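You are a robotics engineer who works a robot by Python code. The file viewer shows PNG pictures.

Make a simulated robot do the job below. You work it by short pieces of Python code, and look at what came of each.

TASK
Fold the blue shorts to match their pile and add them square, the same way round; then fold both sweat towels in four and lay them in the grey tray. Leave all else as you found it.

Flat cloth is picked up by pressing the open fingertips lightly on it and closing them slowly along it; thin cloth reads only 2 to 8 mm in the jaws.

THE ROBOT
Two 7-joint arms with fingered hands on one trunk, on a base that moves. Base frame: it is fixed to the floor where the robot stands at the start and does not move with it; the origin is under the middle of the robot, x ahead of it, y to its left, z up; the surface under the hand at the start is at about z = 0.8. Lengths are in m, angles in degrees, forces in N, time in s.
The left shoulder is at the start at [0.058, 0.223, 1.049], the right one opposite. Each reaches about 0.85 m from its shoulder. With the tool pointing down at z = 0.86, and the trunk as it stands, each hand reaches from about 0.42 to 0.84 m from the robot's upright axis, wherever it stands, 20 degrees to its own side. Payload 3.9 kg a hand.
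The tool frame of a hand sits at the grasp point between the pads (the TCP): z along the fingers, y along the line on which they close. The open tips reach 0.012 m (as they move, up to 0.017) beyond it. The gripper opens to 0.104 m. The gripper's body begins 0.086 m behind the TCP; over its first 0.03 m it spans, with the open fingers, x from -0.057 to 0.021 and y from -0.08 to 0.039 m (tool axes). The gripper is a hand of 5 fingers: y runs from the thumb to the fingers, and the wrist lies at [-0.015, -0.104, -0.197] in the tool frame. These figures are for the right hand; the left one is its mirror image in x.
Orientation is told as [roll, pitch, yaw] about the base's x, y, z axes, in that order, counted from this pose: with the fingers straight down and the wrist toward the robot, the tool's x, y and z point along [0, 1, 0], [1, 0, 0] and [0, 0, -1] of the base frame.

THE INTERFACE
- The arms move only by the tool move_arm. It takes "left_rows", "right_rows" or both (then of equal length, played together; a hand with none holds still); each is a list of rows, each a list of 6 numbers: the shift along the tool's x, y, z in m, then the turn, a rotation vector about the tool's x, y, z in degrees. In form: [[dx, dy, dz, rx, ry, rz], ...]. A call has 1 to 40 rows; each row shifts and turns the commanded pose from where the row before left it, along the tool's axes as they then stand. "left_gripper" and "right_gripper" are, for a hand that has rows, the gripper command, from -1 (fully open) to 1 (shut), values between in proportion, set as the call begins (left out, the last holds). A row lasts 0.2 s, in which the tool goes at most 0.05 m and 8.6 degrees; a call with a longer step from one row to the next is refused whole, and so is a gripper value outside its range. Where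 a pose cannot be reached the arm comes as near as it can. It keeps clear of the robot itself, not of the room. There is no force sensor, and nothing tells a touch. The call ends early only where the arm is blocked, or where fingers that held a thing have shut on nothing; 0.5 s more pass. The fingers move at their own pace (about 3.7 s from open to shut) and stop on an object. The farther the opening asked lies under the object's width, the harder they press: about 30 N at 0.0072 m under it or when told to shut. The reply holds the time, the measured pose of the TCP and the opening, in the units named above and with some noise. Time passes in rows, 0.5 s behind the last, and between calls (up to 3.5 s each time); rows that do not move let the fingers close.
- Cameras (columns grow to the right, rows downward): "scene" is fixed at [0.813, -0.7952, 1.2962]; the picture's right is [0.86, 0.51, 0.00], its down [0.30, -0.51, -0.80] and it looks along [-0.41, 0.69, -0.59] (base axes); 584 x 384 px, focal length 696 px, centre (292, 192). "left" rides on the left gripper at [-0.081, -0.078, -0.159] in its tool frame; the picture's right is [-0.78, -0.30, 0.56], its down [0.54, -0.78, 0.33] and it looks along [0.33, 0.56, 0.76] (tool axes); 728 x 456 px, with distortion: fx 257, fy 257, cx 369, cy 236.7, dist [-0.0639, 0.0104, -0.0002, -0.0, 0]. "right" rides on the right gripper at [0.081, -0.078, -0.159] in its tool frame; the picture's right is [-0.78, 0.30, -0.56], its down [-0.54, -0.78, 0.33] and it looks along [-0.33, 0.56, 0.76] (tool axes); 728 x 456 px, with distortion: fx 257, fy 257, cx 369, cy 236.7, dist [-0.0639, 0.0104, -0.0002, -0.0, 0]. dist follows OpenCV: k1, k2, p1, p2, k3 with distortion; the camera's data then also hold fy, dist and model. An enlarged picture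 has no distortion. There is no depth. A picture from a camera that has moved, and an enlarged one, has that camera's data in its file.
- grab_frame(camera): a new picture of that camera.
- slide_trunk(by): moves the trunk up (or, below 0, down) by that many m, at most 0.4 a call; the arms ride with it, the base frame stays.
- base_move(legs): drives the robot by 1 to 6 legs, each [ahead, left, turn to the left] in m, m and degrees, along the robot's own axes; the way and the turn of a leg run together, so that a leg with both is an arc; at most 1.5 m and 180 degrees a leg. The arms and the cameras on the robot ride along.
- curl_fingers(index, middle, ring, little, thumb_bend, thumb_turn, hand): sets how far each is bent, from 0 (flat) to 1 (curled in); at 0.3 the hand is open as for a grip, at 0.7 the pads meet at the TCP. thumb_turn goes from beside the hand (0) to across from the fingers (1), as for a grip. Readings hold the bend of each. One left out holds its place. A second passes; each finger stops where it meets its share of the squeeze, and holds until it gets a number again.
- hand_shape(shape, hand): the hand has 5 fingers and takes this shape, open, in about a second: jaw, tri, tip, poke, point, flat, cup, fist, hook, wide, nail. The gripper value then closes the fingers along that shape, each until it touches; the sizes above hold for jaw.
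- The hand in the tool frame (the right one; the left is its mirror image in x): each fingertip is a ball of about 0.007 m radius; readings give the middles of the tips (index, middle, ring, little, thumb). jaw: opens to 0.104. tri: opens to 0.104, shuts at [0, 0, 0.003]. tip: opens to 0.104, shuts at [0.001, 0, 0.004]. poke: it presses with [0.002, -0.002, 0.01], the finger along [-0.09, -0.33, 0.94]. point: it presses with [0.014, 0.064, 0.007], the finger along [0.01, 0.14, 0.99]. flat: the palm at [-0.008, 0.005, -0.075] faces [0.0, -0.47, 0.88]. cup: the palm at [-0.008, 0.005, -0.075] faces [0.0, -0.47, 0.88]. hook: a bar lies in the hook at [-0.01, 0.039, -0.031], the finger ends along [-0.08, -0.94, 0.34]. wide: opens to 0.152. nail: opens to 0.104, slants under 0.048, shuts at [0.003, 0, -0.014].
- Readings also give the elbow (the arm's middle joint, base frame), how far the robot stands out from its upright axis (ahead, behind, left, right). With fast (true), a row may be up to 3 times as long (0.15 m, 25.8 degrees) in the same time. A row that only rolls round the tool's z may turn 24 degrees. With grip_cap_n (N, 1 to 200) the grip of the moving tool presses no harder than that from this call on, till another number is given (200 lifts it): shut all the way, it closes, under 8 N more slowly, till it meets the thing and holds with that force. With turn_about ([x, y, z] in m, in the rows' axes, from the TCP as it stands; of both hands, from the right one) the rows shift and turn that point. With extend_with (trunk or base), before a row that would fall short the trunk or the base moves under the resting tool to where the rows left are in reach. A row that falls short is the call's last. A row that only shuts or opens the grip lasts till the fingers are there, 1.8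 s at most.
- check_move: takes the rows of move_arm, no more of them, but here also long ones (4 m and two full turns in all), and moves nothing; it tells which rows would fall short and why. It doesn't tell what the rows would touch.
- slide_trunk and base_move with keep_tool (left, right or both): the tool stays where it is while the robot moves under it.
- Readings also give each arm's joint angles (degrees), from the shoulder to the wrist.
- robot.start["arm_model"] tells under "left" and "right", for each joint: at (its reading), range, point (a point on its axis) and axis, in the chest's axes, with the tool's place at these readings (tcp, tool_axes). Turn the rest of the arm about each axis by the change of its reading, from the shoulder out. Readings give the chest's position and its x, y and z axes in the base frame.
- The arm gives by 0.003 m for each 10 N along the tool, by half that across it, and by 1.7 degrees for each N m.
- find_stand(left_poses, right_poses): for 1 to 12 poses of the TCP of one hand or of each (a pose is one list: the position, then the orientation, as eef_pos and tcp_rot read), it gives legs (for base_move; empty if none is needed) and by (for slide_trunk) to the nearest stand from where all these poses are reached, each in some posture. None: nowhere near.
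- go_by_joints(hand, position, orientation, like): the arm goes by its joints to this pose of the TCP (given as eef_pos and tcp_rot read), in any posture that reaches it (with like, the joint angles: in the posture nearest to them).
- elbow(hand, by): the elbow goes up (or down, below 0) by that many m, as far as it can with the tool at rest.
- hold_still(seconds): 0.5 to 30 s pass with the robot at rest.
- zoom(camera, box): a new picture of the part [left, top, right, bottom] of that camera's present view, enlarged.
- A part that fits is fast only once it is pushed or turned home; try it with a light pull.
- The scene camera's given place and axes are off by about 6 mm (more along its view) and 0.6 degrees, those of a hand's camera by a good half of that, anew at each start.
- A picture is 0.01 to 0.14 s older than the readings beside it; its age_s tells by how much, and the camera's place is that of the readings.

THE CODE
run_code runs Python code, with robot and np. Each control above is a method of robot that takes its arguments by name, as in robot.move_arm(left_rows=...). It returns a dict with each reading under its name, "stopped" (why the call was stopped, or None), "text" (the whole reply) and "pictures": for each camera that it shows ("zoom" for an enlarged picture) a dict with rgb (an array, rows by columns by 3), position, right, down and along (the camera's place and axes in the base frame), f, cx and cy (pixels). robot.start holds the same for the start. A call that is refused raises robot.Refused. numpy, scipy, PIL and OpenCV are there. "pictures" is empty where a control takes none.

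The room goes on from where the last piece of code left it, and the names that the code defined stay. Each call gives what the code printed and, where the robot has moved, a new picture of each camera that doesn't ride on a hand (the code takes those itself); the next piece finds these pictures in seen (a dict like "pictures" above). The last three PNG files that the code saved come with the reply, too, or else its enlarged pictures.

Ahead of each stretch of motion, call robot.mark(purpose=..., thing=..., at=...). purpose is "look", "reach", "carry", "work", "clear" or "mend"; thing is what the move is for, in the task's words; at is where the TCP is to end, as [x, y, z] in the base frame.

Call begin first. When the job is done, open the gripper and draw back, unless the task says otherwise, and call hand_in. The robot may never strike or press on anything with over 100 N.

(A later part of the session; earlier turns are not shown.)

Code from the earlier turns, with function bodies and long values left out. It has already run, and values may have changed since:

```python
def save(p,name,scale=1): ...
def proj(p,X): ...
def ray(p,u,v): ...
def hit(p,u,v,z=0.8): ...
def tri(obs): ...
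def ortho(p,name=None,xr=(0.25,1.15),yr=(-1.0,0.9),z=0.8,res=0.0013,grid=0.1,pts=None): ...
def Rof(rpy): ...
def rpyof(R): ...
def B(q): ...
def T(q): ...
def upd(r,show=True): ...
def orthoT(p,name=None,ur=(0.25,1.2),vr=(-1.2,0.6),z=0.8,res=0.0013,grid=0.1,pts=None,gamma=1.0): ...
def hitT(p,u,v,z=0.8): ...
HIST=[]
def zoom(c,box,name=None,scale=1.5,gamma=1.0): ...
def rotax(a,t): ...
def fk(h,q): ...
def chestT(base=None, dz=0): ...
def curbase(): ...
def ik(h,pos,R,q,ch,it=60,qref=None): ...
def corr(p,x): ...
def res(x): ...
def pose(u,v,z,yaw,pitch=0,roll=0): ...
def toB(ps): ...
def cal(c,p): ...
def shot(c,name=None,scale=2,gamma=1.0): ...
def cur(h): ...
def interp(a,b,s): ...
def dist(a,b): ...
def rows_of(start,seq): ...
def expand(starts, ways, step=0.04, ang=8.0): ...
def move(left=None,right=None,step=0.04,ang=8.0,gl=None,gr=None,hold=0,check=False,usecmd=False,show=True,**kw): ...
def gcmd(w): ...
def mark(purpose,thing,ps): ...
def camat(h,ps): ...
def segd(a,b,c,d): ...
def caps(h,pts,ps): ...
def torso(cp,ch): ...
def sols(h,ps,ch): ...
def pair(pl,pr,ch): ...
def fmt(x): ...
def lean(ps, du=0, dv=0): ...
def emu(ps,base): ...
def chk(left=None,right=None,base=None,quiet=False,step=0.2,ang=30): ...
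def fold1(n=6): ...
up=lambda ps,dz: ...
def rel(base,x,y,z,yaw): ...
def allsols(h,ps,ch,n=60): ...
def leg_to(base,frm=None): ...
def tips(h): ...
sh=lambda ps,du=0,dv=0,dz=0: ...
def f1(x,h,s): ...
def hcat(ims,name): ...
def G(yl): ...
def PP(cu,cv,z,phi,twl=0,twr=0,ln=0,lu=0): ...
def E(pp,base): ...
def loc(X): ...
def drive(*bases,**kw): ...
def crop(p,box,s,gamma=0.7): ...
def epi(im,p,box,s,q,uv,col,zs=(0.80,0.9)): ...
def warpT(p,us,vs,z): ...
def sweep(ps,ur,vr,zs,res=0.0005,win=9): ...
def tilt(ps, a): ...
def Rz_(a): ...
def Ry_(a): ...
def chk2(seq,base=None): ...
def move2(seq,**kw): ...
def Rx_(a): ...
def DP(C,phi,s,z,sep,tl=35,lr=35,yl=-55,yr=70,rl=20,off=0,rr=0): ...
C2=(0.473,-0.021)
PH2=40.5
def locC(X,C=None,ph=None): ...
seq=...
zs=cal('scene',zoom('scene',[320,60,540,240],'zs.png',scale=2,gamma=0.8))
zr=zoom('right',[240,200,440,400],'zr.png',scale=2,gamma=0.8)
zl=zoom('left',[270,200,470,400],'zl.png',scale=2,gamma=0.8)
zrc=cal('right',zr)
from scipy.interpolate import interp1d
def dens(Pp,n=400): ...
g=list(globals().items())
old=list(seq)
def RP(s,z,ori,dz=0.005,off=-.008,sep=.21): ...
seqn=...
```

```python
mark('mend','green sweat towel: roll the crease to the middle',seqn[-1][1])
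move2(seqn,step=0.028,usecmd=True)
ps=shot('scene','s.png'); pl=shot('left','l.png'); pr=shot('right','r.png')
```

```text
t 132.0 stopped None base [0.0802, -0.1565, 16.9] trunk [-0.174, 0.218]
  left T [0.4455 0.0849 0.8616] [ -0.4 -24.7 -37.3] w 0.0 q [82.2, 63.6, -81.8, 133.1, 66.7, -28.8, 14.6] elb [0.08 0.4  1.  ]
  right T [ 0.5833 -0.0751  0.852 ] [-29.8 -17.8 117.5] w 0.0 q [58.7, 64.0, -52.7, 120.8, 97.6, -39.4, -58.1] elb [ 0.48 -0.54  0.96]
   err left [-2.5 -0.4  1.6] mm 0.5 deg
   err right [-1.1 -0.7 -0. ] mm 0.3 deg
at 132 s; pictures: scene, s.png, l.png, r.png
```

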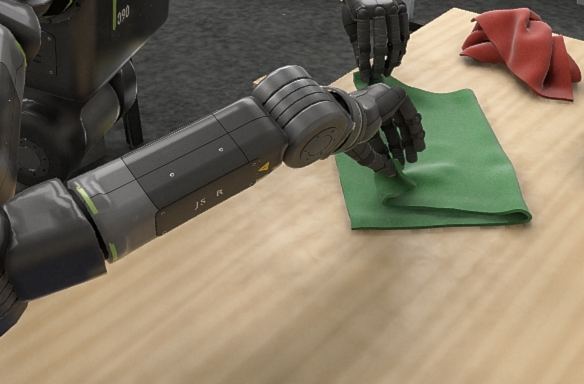

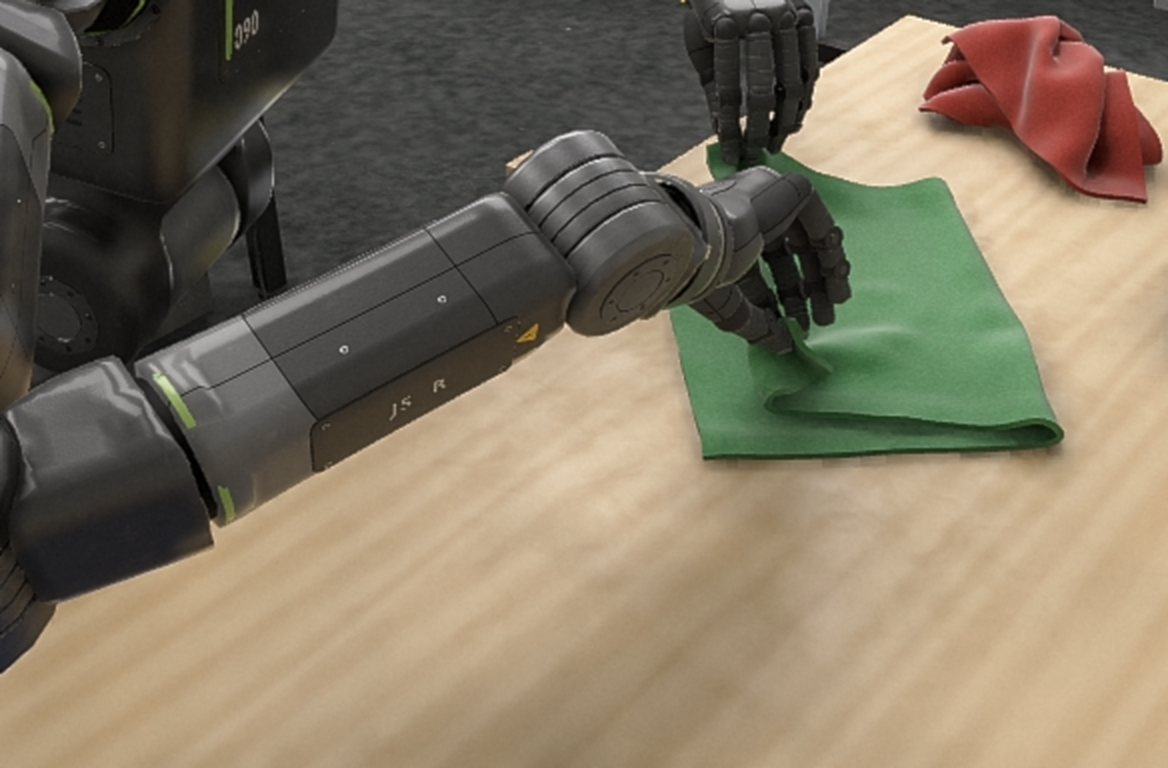

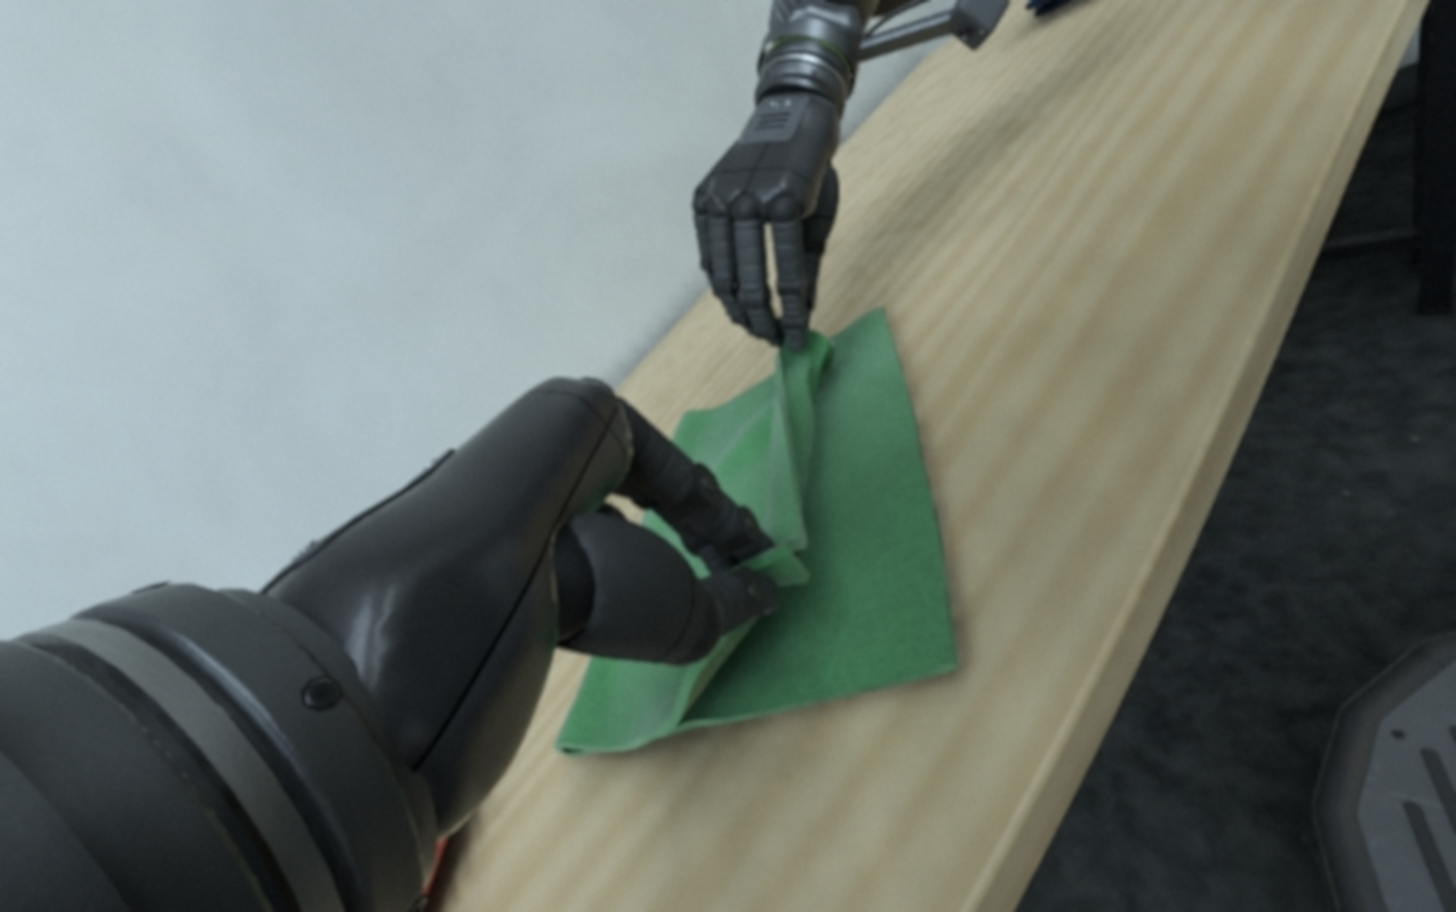

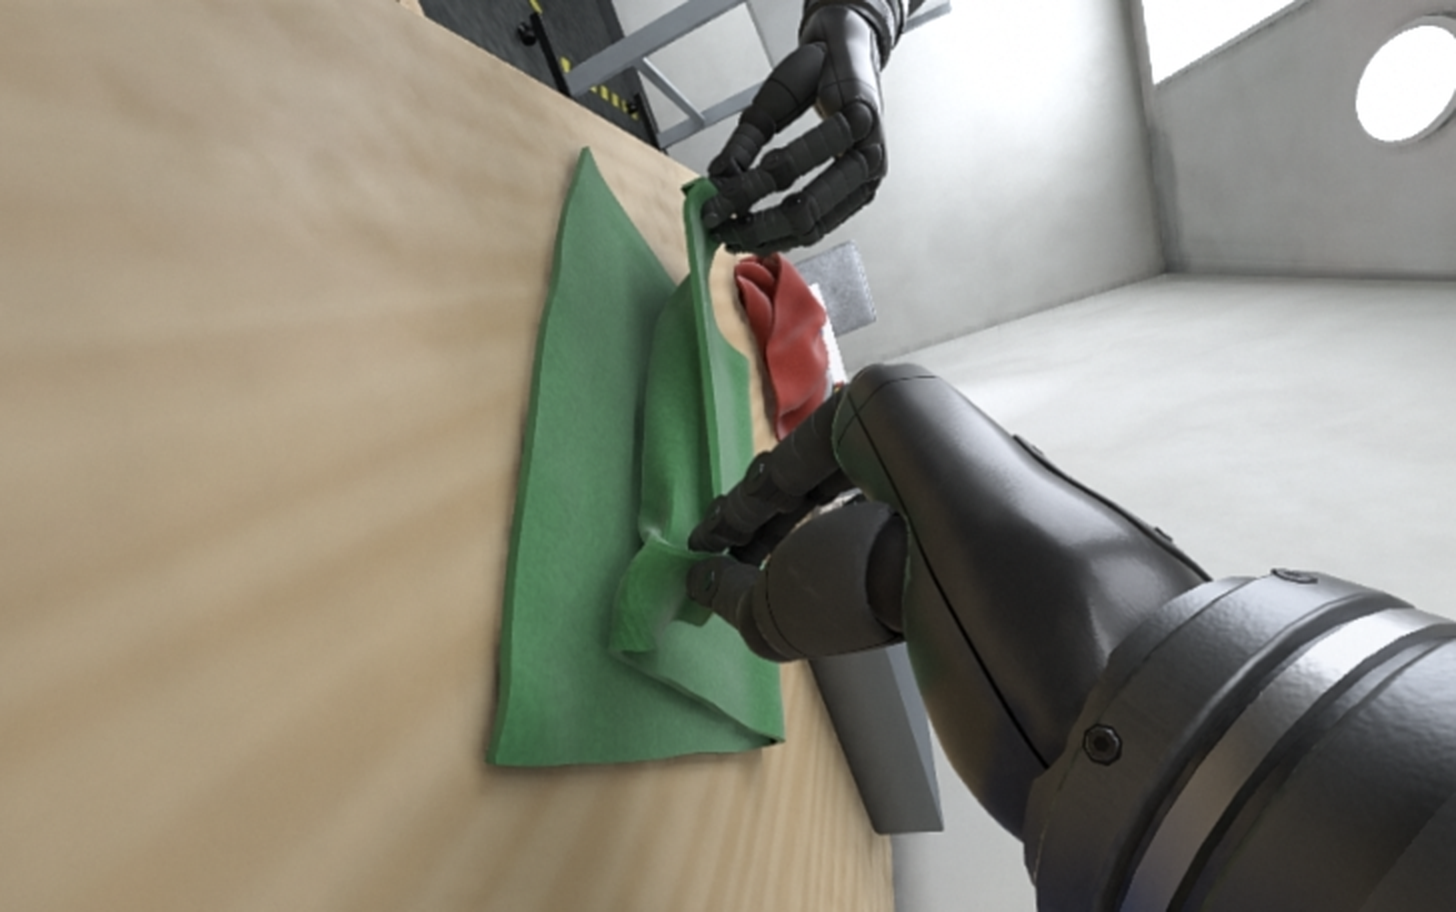

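```python
X,e=tri([(ps,1064/2,434/2),(pr,784/2,741/2)]); print('crease right',locC(T(X)),e)
X,e=tri([(ps,945/2,182/2),(pl,557/2,747/2)]); print('crease left',locC(T(X)),e)
X,e=tri([(ps,708/2,145/2),(pl,808/2,570/2)]); print('left corner?',locC(T(X)),e)
X,e=tri([(ps,766/2,402/2),(pr,612/2,652/2)]); print('right bend',locC(T(X)),e)
zs=cal('scene',zoom('scene',[320,60,540,240],'zs.png',scale=2,gamma=0.8))
zr=cal('right',zoom('right',[240,200,440,400],'zr.png',scale=2,gamma=0.8))
zl=cal('left',zoom('left',[270,200,470,400],'zl.png',scale=2,gamma=0.8))
```

```text
crease right [ 0.208 -0.166  0.011] [array([0., 0.]), array([-0.,  0.])]
crease left [0.213 0.129 0.017] [array([-0.3,  0.4]), array([-0.8, -0. ])]
left corner? [0.028 0.107 0.059] [array([-2.7,  1.6]), array([-6.5,  0.6])]
right bend [ 0.039 -0.137  0.011] [array([-1.7,  3.9]), array([ 6.3, -3.7])]
at 132 s; pictures: zs.png, zr.png, zl.png
```

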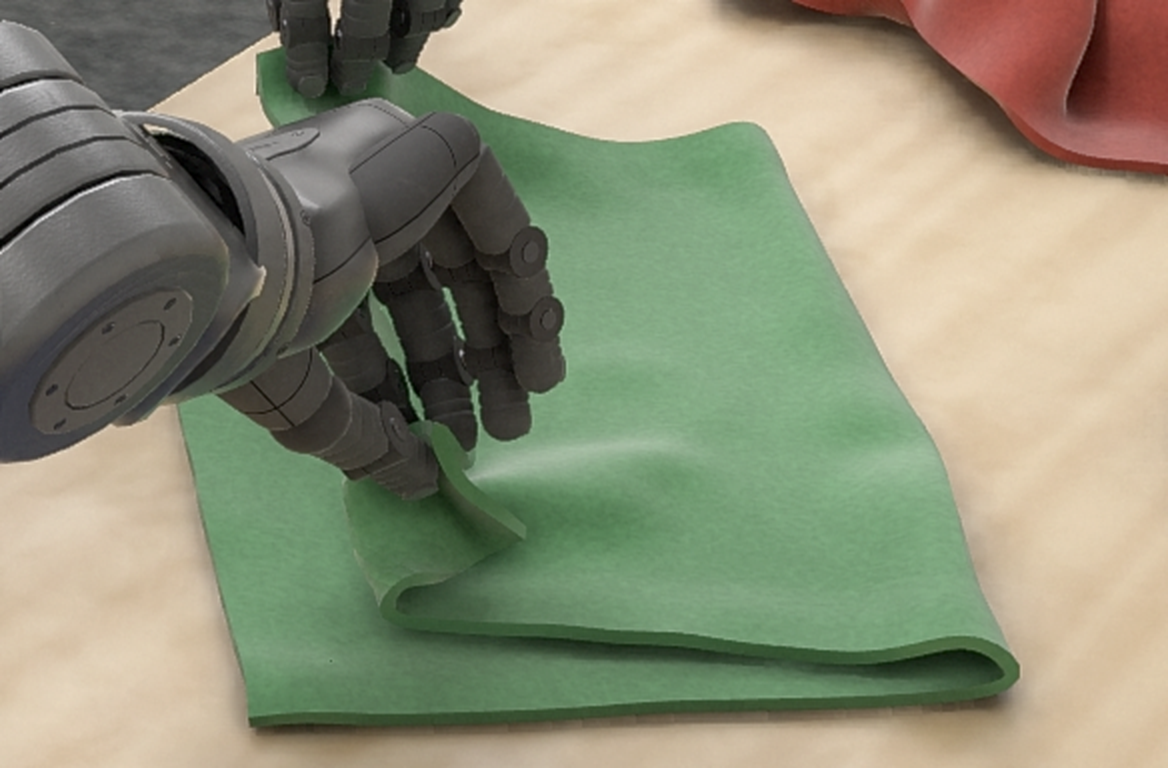

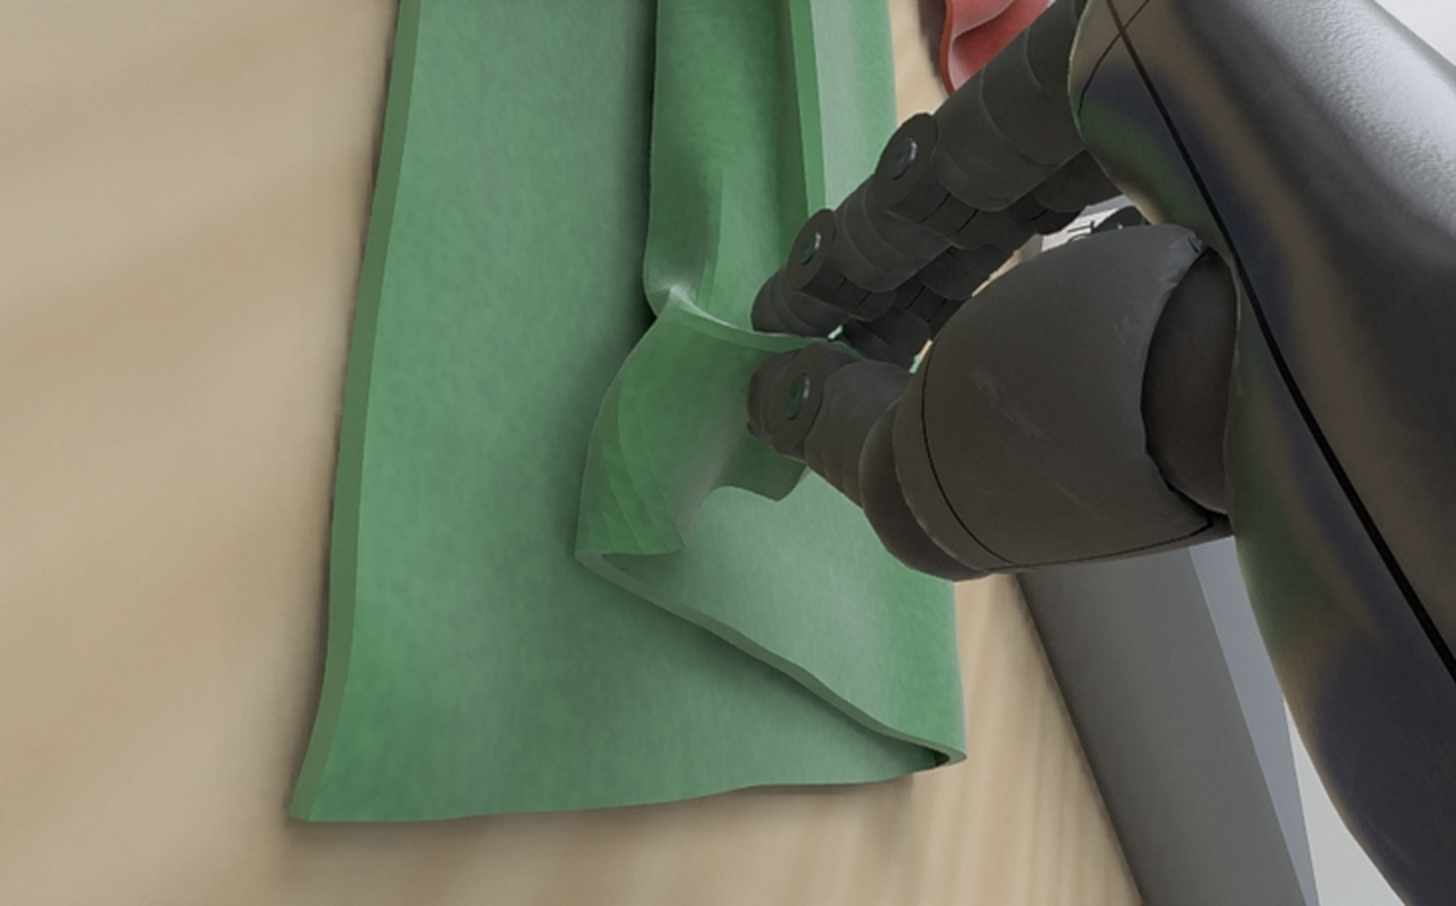

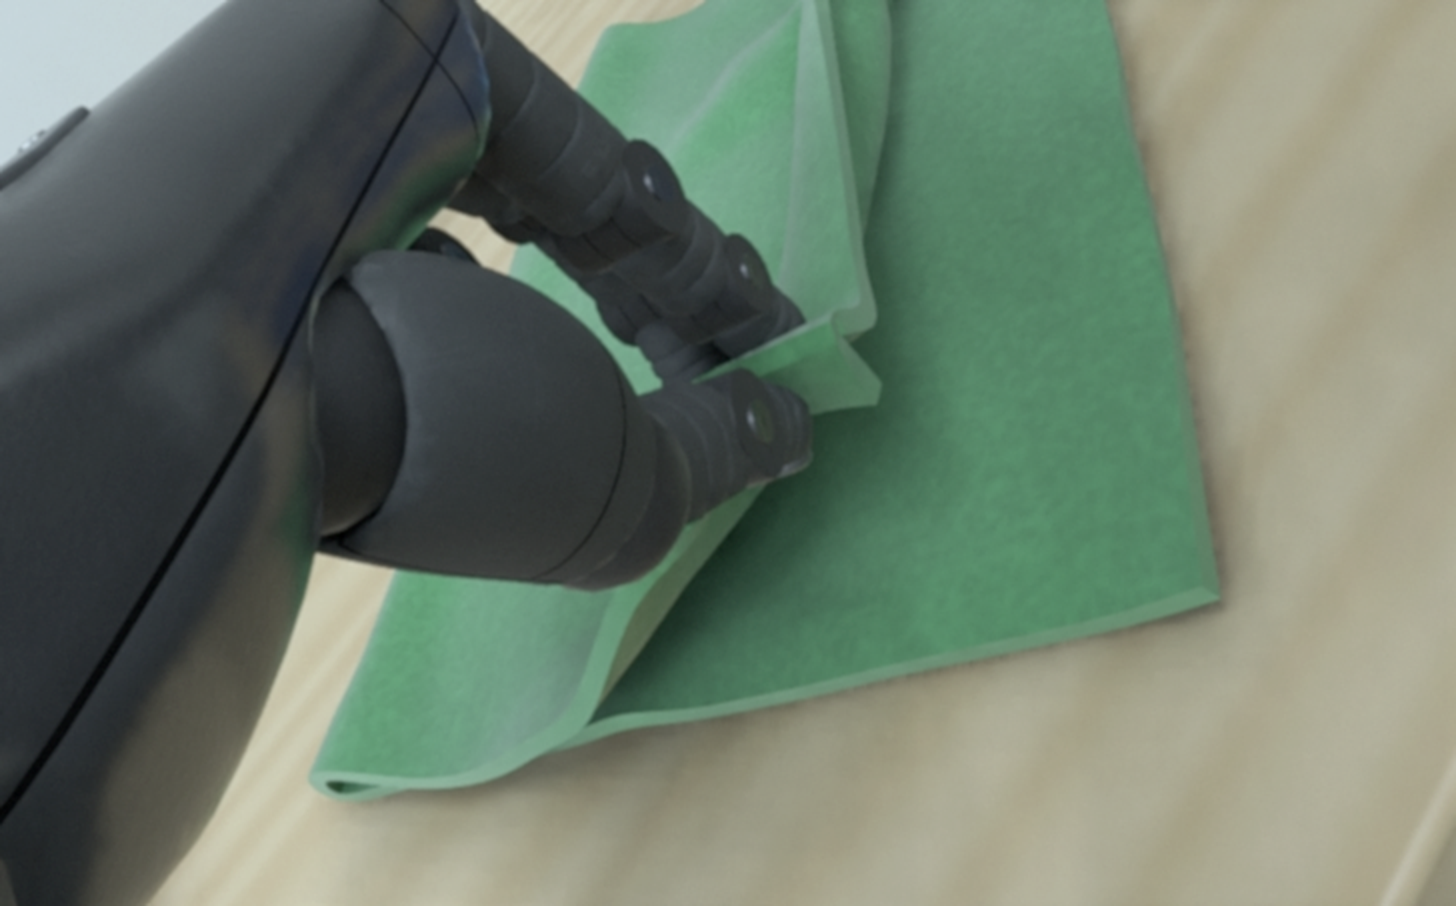

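```python
Lf=DP(C2,PH2,.016,.832,.21,22,25,-80,rl=0,off=-.008)[0]
Rf=DP(C2,PH2,.004,.834,.21,22,36,-80,58,rl=0,off=-.012)[1]
print(chk2([(Lf,Rf)],curbase()))
print(tips('left'),tips('right'))
```

```text
every row is in reach
[[0.44763272 0.07580928 0.85898808]
 [0.45588114 0.08724965 0.85859887]
 [0.46222423 0.10685231 0.86125052]
 [0.4691894  0.12038123 0.87301167]
 [0.44012656 0.08757548 0.85468643]] [[ 0.57667871 -0.07017963  0.8458037 ]
 [ 0.59069092 -0.06869706  0.854336  ]
 [ 0.60600482 -0.06974571  0.86388246]
 [ 0.61368797 -0.06780766  0.88233573]
 [ 0.58636364 -0.08070656  0.84530791]]
at 132 s; pictures: scene
```

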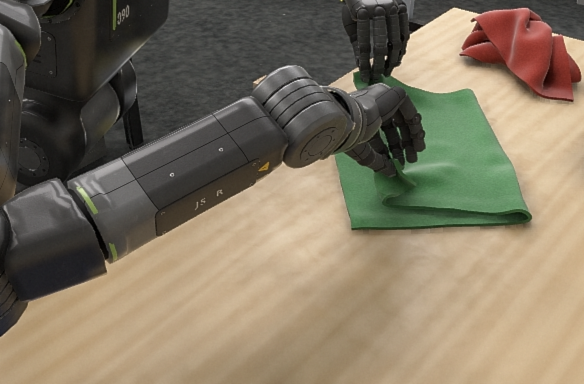

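```python
mark('work','green sweat towel: first fold',Rf)
move2([(Lf,Rf)],step=0.02,ang=6,usecmd=True)
zs=cal('scene',zoom('scene',[300,60,540,240],'zs.png',scale=2,gamma=0.8))
zr=cal('right',zoom('right',[240,200,440,400],'zr.png',scale=2,gamma=0.8))
zl=cal('left',zoom('left',[270,200,470,400],'zl.png',scale=2,gamma=0.8))
```

```text
t 133.5 stopped None base [0.0802, -0.1565, 16.9] trunk [-0.174, 0.218]
  left T [0.4196 0.0615 0.8342] [ -0.3 -21.9 -39.4] w 0.0 q [79.4, 62.4, -84.4, 137.0, 57.6, -30.9, 20.2] elb [0.09 0.4  0.99]
  right T [ 0.5499 -0.1079  0.8338] [-33.7 -25.6 109. ] w 0.0 q [44.3, 76.9, -53.8, 133.0, 80.9, -14.3, -44.2] elb [ 0.43 -0.59  0.98]
   err left [-2.5 -1.7  2.2] mm 0.3 deg
   err right [-2.1 -0.5 -0.2] mm 0.2 deg
at 133 s; pictures: scene, zs.png, zr.png, zl.png
```

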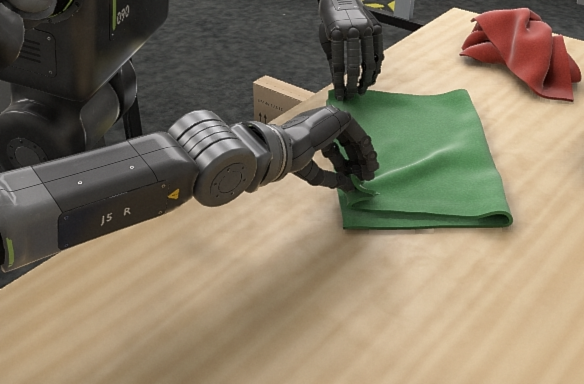

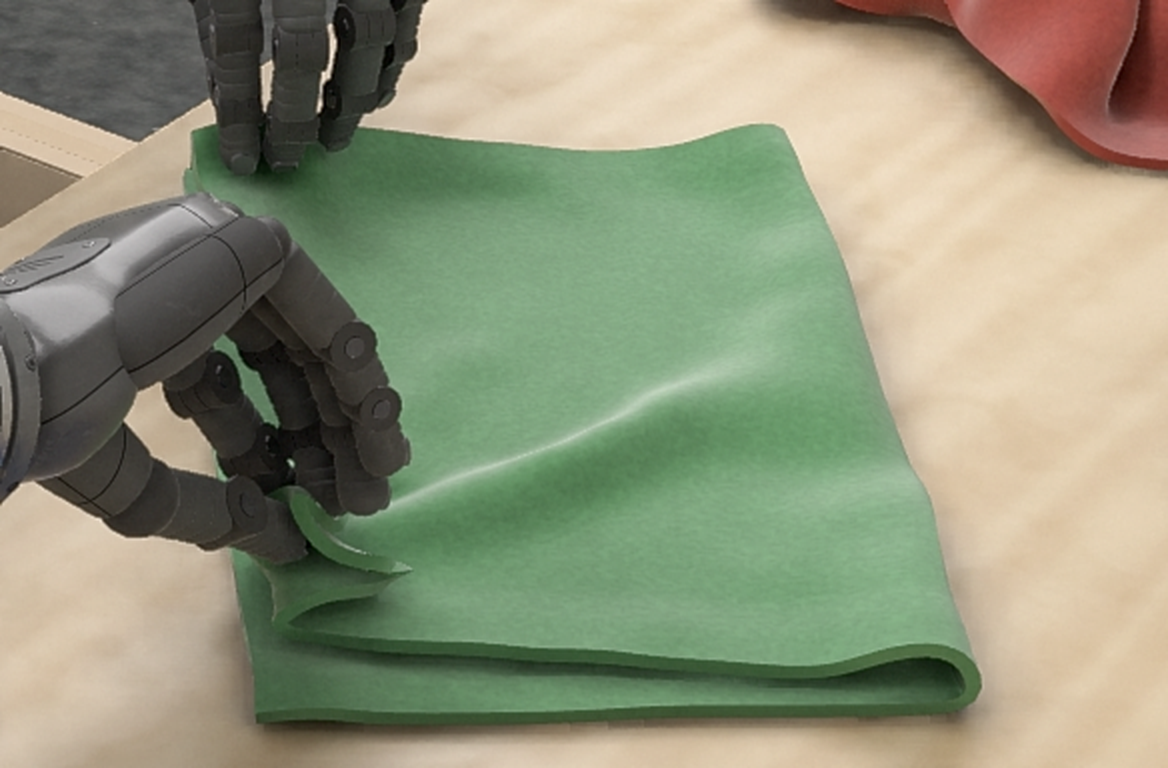

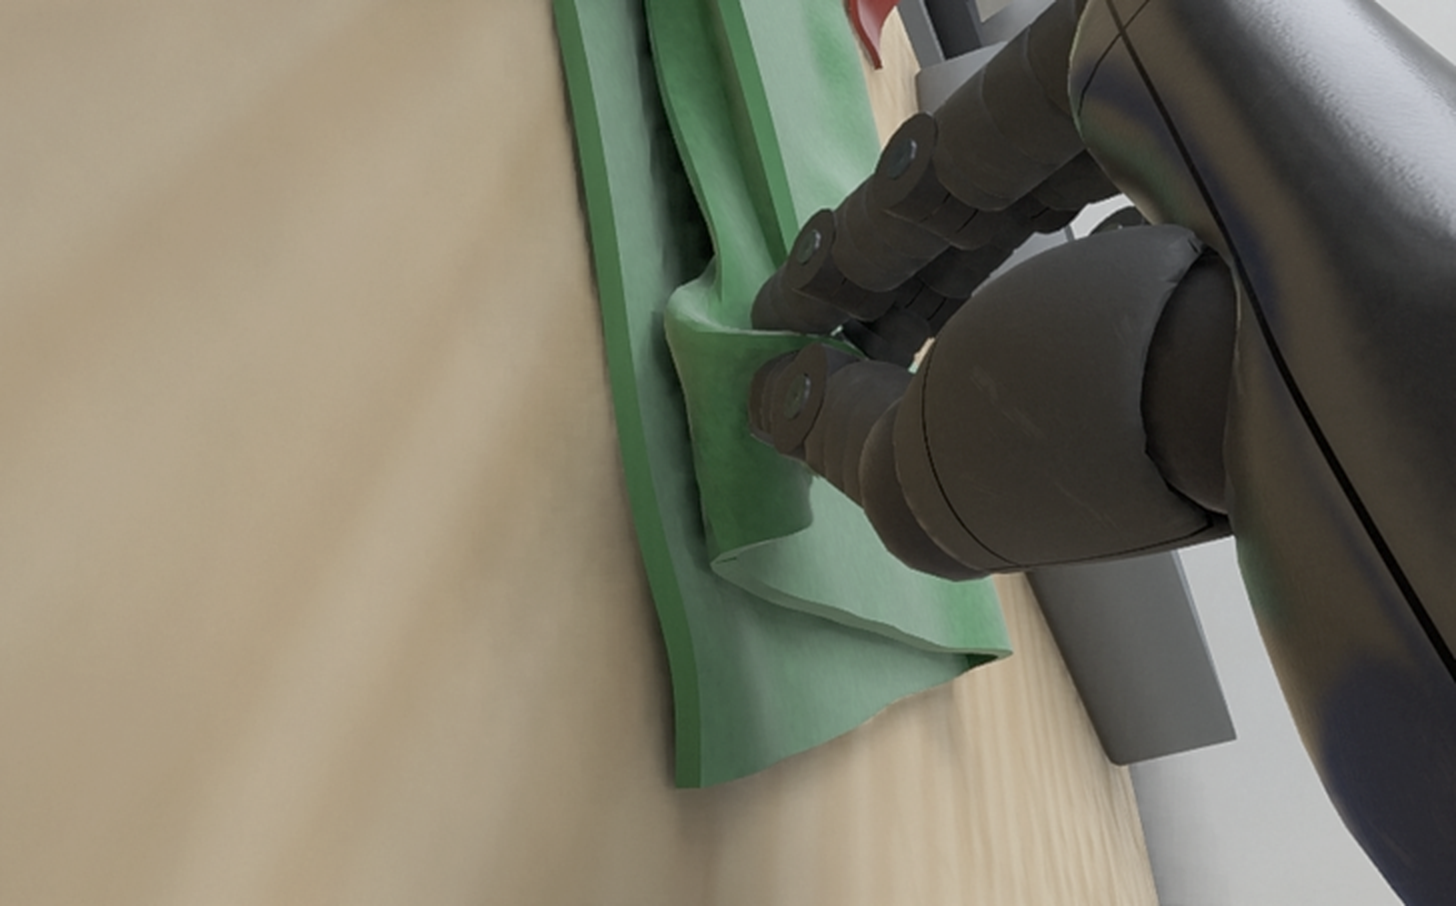

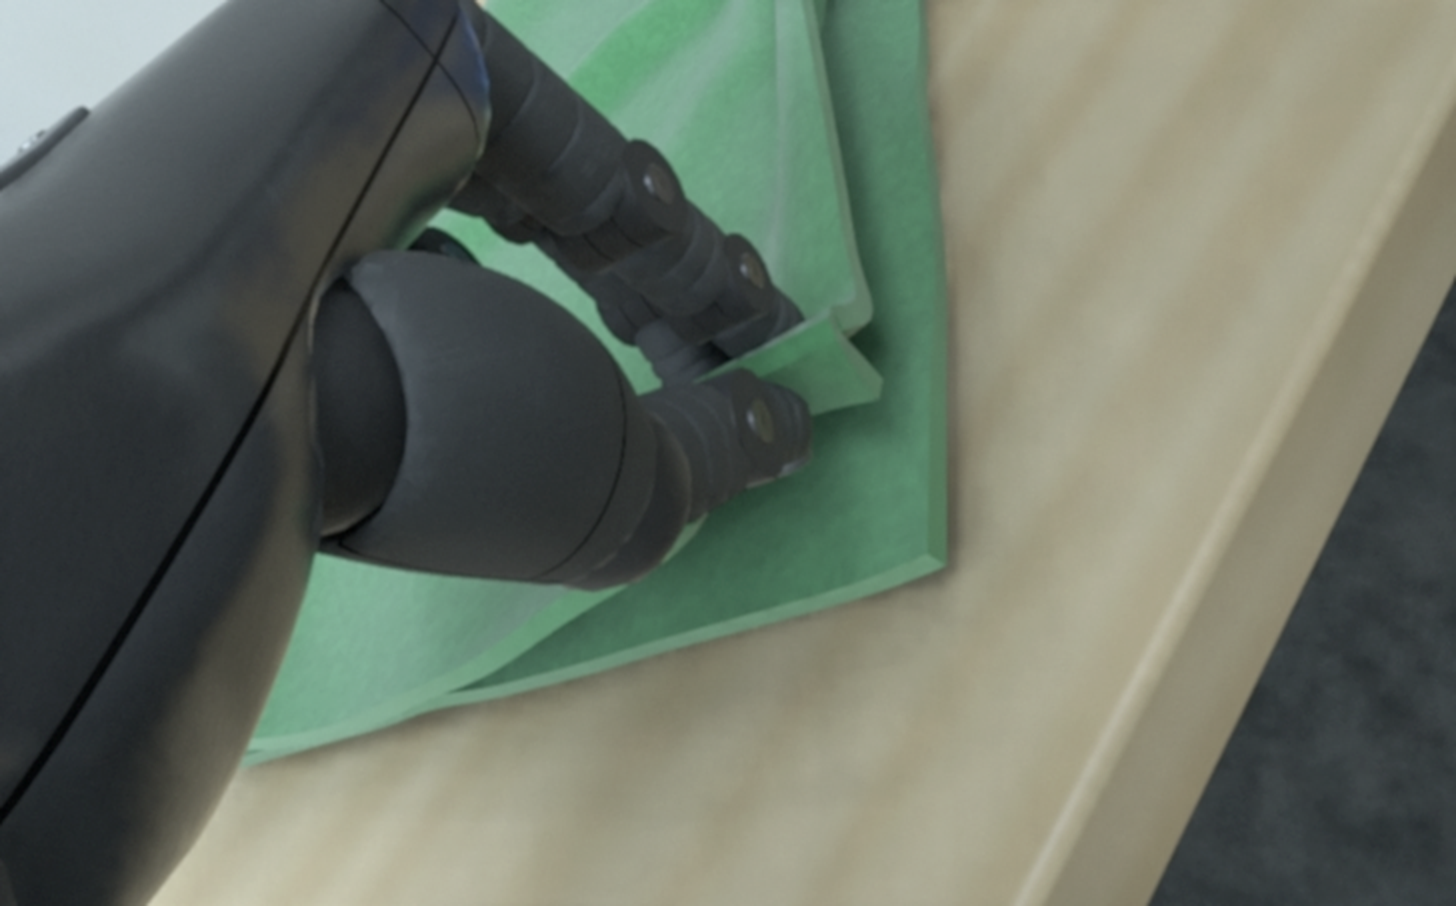

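```python
ps=shot('scene'); pl=shot('left','l.png'); pr=shot('right','r.png')
for nm,obs in [('crease r',[(zs,982/2,684/2),(zr,1012/2,654/2)]),('Qr',[(zs,257/2,717/2),(zr,688/2,787/2)]),('tip r',[(zs,411/2,570/2),(zr,811/2,525/2)]),('bend r',[(zs,278/2,622/2),(zr,712/2,566/2)])]:
    X,e=tri(obs); print(nm,locC(T(X)),e)
print('Ql',locC(hitT(zl,945/2,565/2,.8)),'crease l',locC(hitT(zs,775/2,127/2,.818)))
for q in [(825,240),(880,390),(922,490),(950,620)]: print(locC(hitT(zs,q[0]/2,q[1]/2,.816)))
```

```text
crease r [ 0.184 -0.173  0.015] [array([ 0.7, -4.4]), array([-2.4,  3.2])]
Qr [-0.01  -0.169  0.   ] [array([-2. ,  5.2]), array([ 7.6, -8.7])]
tip r [ 0.036 -0.132  0.016] [array([-2. , 11.8]), array([ 11.7, -13.1])]
bend r [-0.001 -0.139  0.007] [array([-1.8,  7.3]), array([ 9.2, -9.9])]
Ql [-0.003  0.122  0.   ] crease l [0.203 0.133 0.018]
[0.201 0.058 0.016]
[ 0.194 -0.034  0.016]
[ 0.192 -0.087  0.016]
[ 0.182 -0.149  0.016]
at 133 s; pictures: l.png, r.png
```

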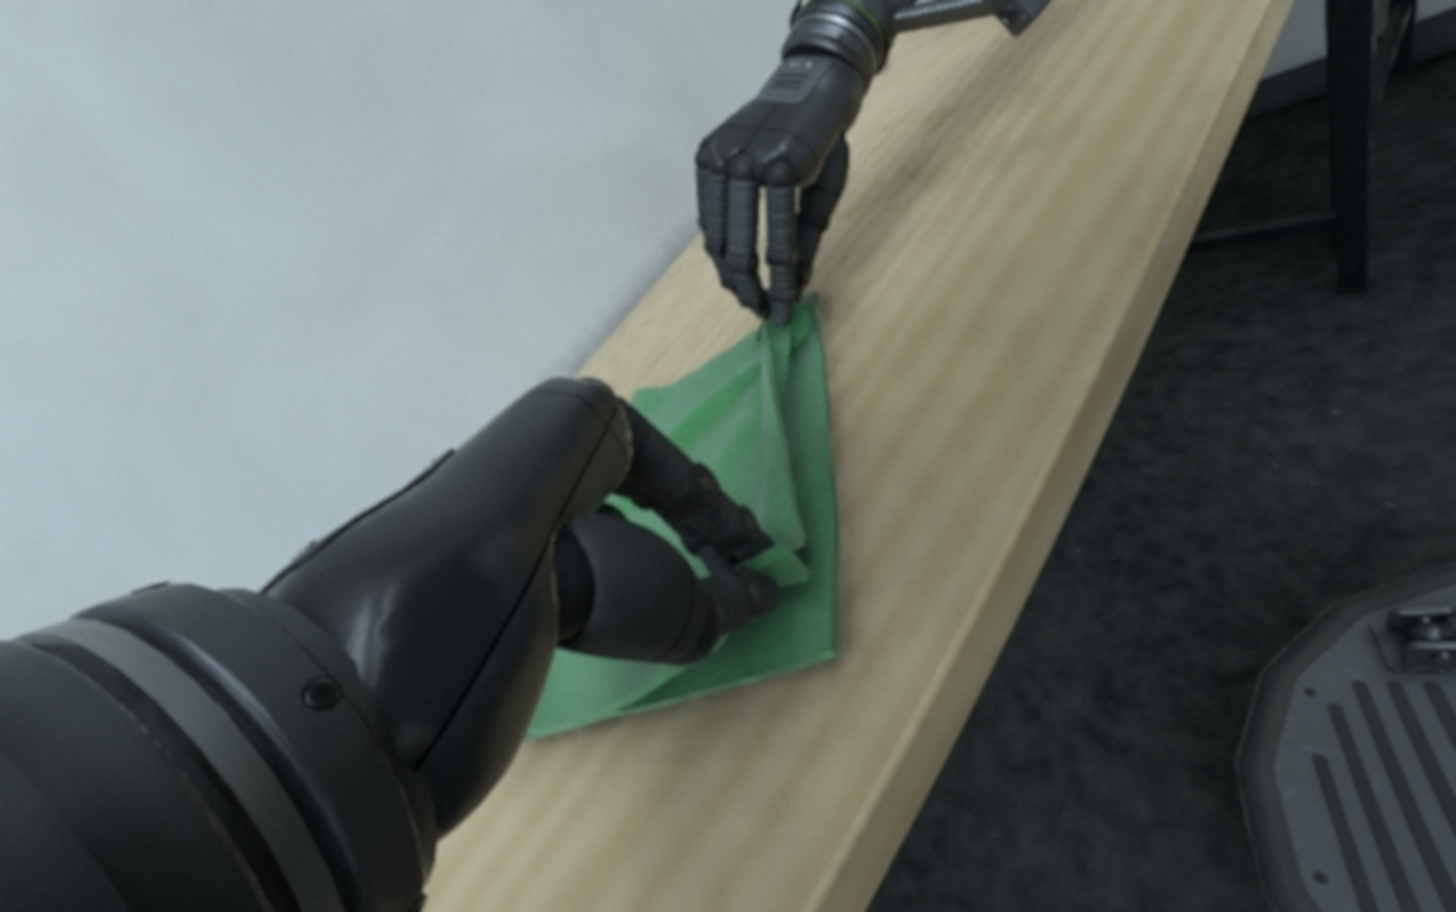

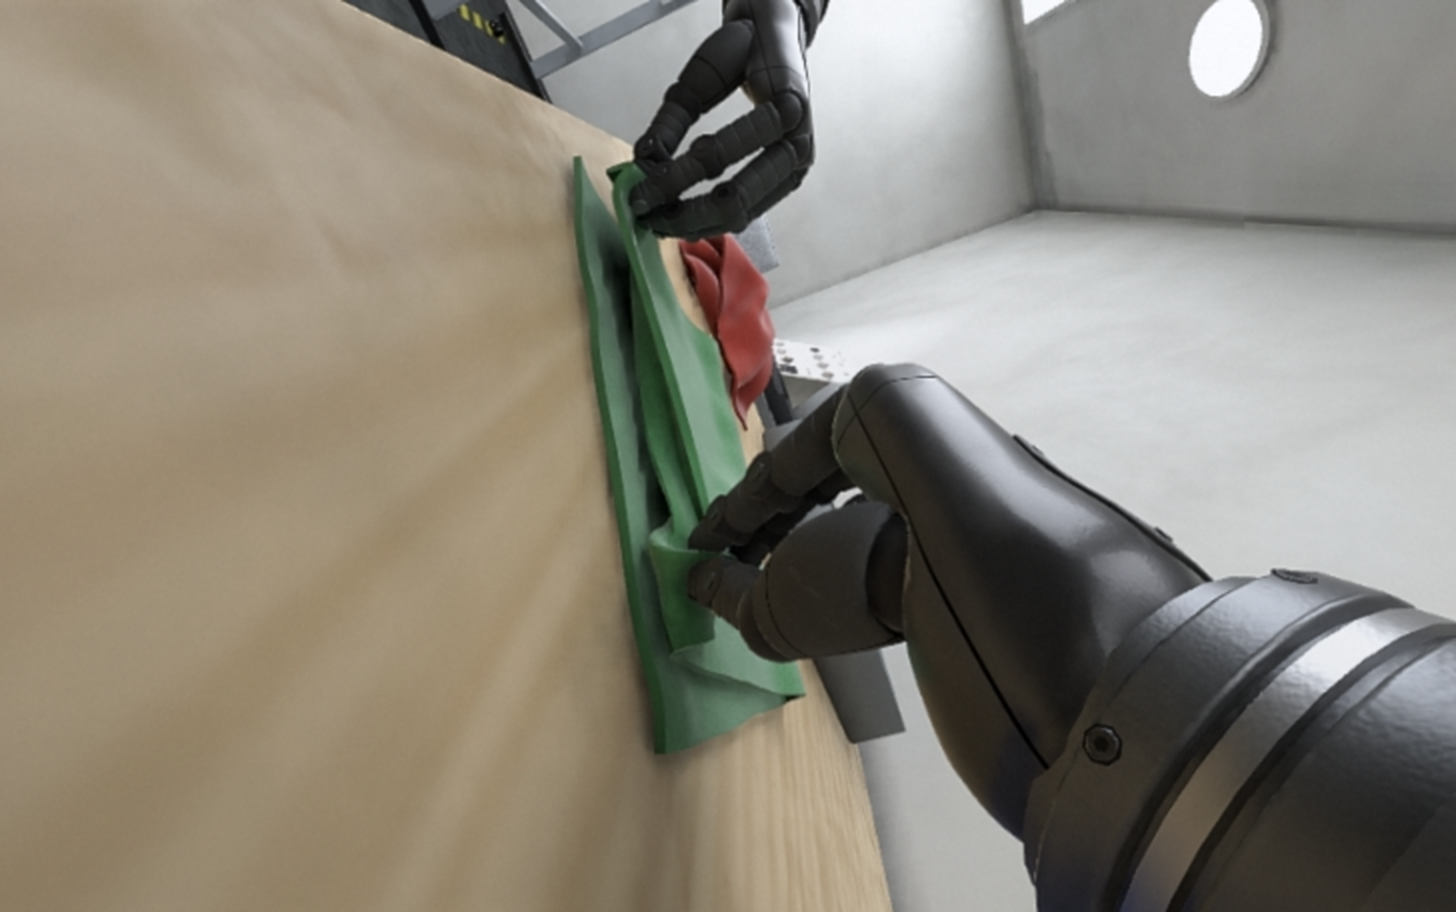

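```python
def RQ(sl,zl_,sr,zr_,ol,orr,nl=.095,nr=-.116):
    Rz=Rz_(PH2); c=np.array([C2[0],C2[1],.8])
    return (c+Rz@[sl,nl,zl_],ol),(c+Rz@[sr,nr,zr_],orr)
o=lambda i,k: old[i][k][1]
seqn=[RQ(.10,.135,.10,.13,o(0,0),o(0,1)),RQ(.175,.205,.18,.195,o(1,0),o(1,1)),RQ(.187,.205,.192,.195,o(2,0),o(2,1)),RQ(.135,.157,.14,.147,o(3,0),o(3,1)),RQ(.082,.103,.088,.094,o(4,0),o(4,1)),RQ(.042,.058,.052,.054,o(5,0),o(5,1)),RQ(.031,.036,.042,.036,Lf[1],DP(C2,PH2,0,.83,.21,22,32,-80,66,rl=0)[1][1])]
t=chk2(seqn,curbase()); print(t)
if t.startswith('every'):
    mark('mend','green sweat towel: roll the crease to the middle',seqn[-1][1])
    move2(seqn,step=0.028,usecmd=True)
    zs=cal('scene',zoom('scene',[300,60,540,240],'zs.png',scale=2,gamma=0.8))
    zr=cal('right',zoom('right',[240,200,440,400],'zr.png',scale=2,gamma=0.8))
    zl=cal('left',zoom('left',[270,200,470,400],'zl.png',scale=2,gamma=0.8))
```

```text
every row is in reach
t 137.8 stopped None base [0.0802, -0.1565, 16.9] trunk [-0.174, 0.218]
  left T [0.4322 0.0693 0.8379] [ -0.5 -21.9 -39.4] w 0.0 q [81.7, 61.9, -85.0, 134.3, 62.5, -30.0, 16.5] elb [0.09 0.4  1.  ]
  right T [ 0.5787 -0.0828  0.8354] [-31.5 -20.4 114.6] w 0.0 q [52.0, 66.8, -51.5, 123.6, 93.8, -31.6, -57.0] elb [ 0.46 -0.55  0.95]
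   err left [-2.7 -2.   1.9] mm 0.5 deg
   err right [-1.6 -0.9 -0.6] mm 0.5 deg
at 138 s; pictures: scene, zs.png, zr.png, zl.png
```

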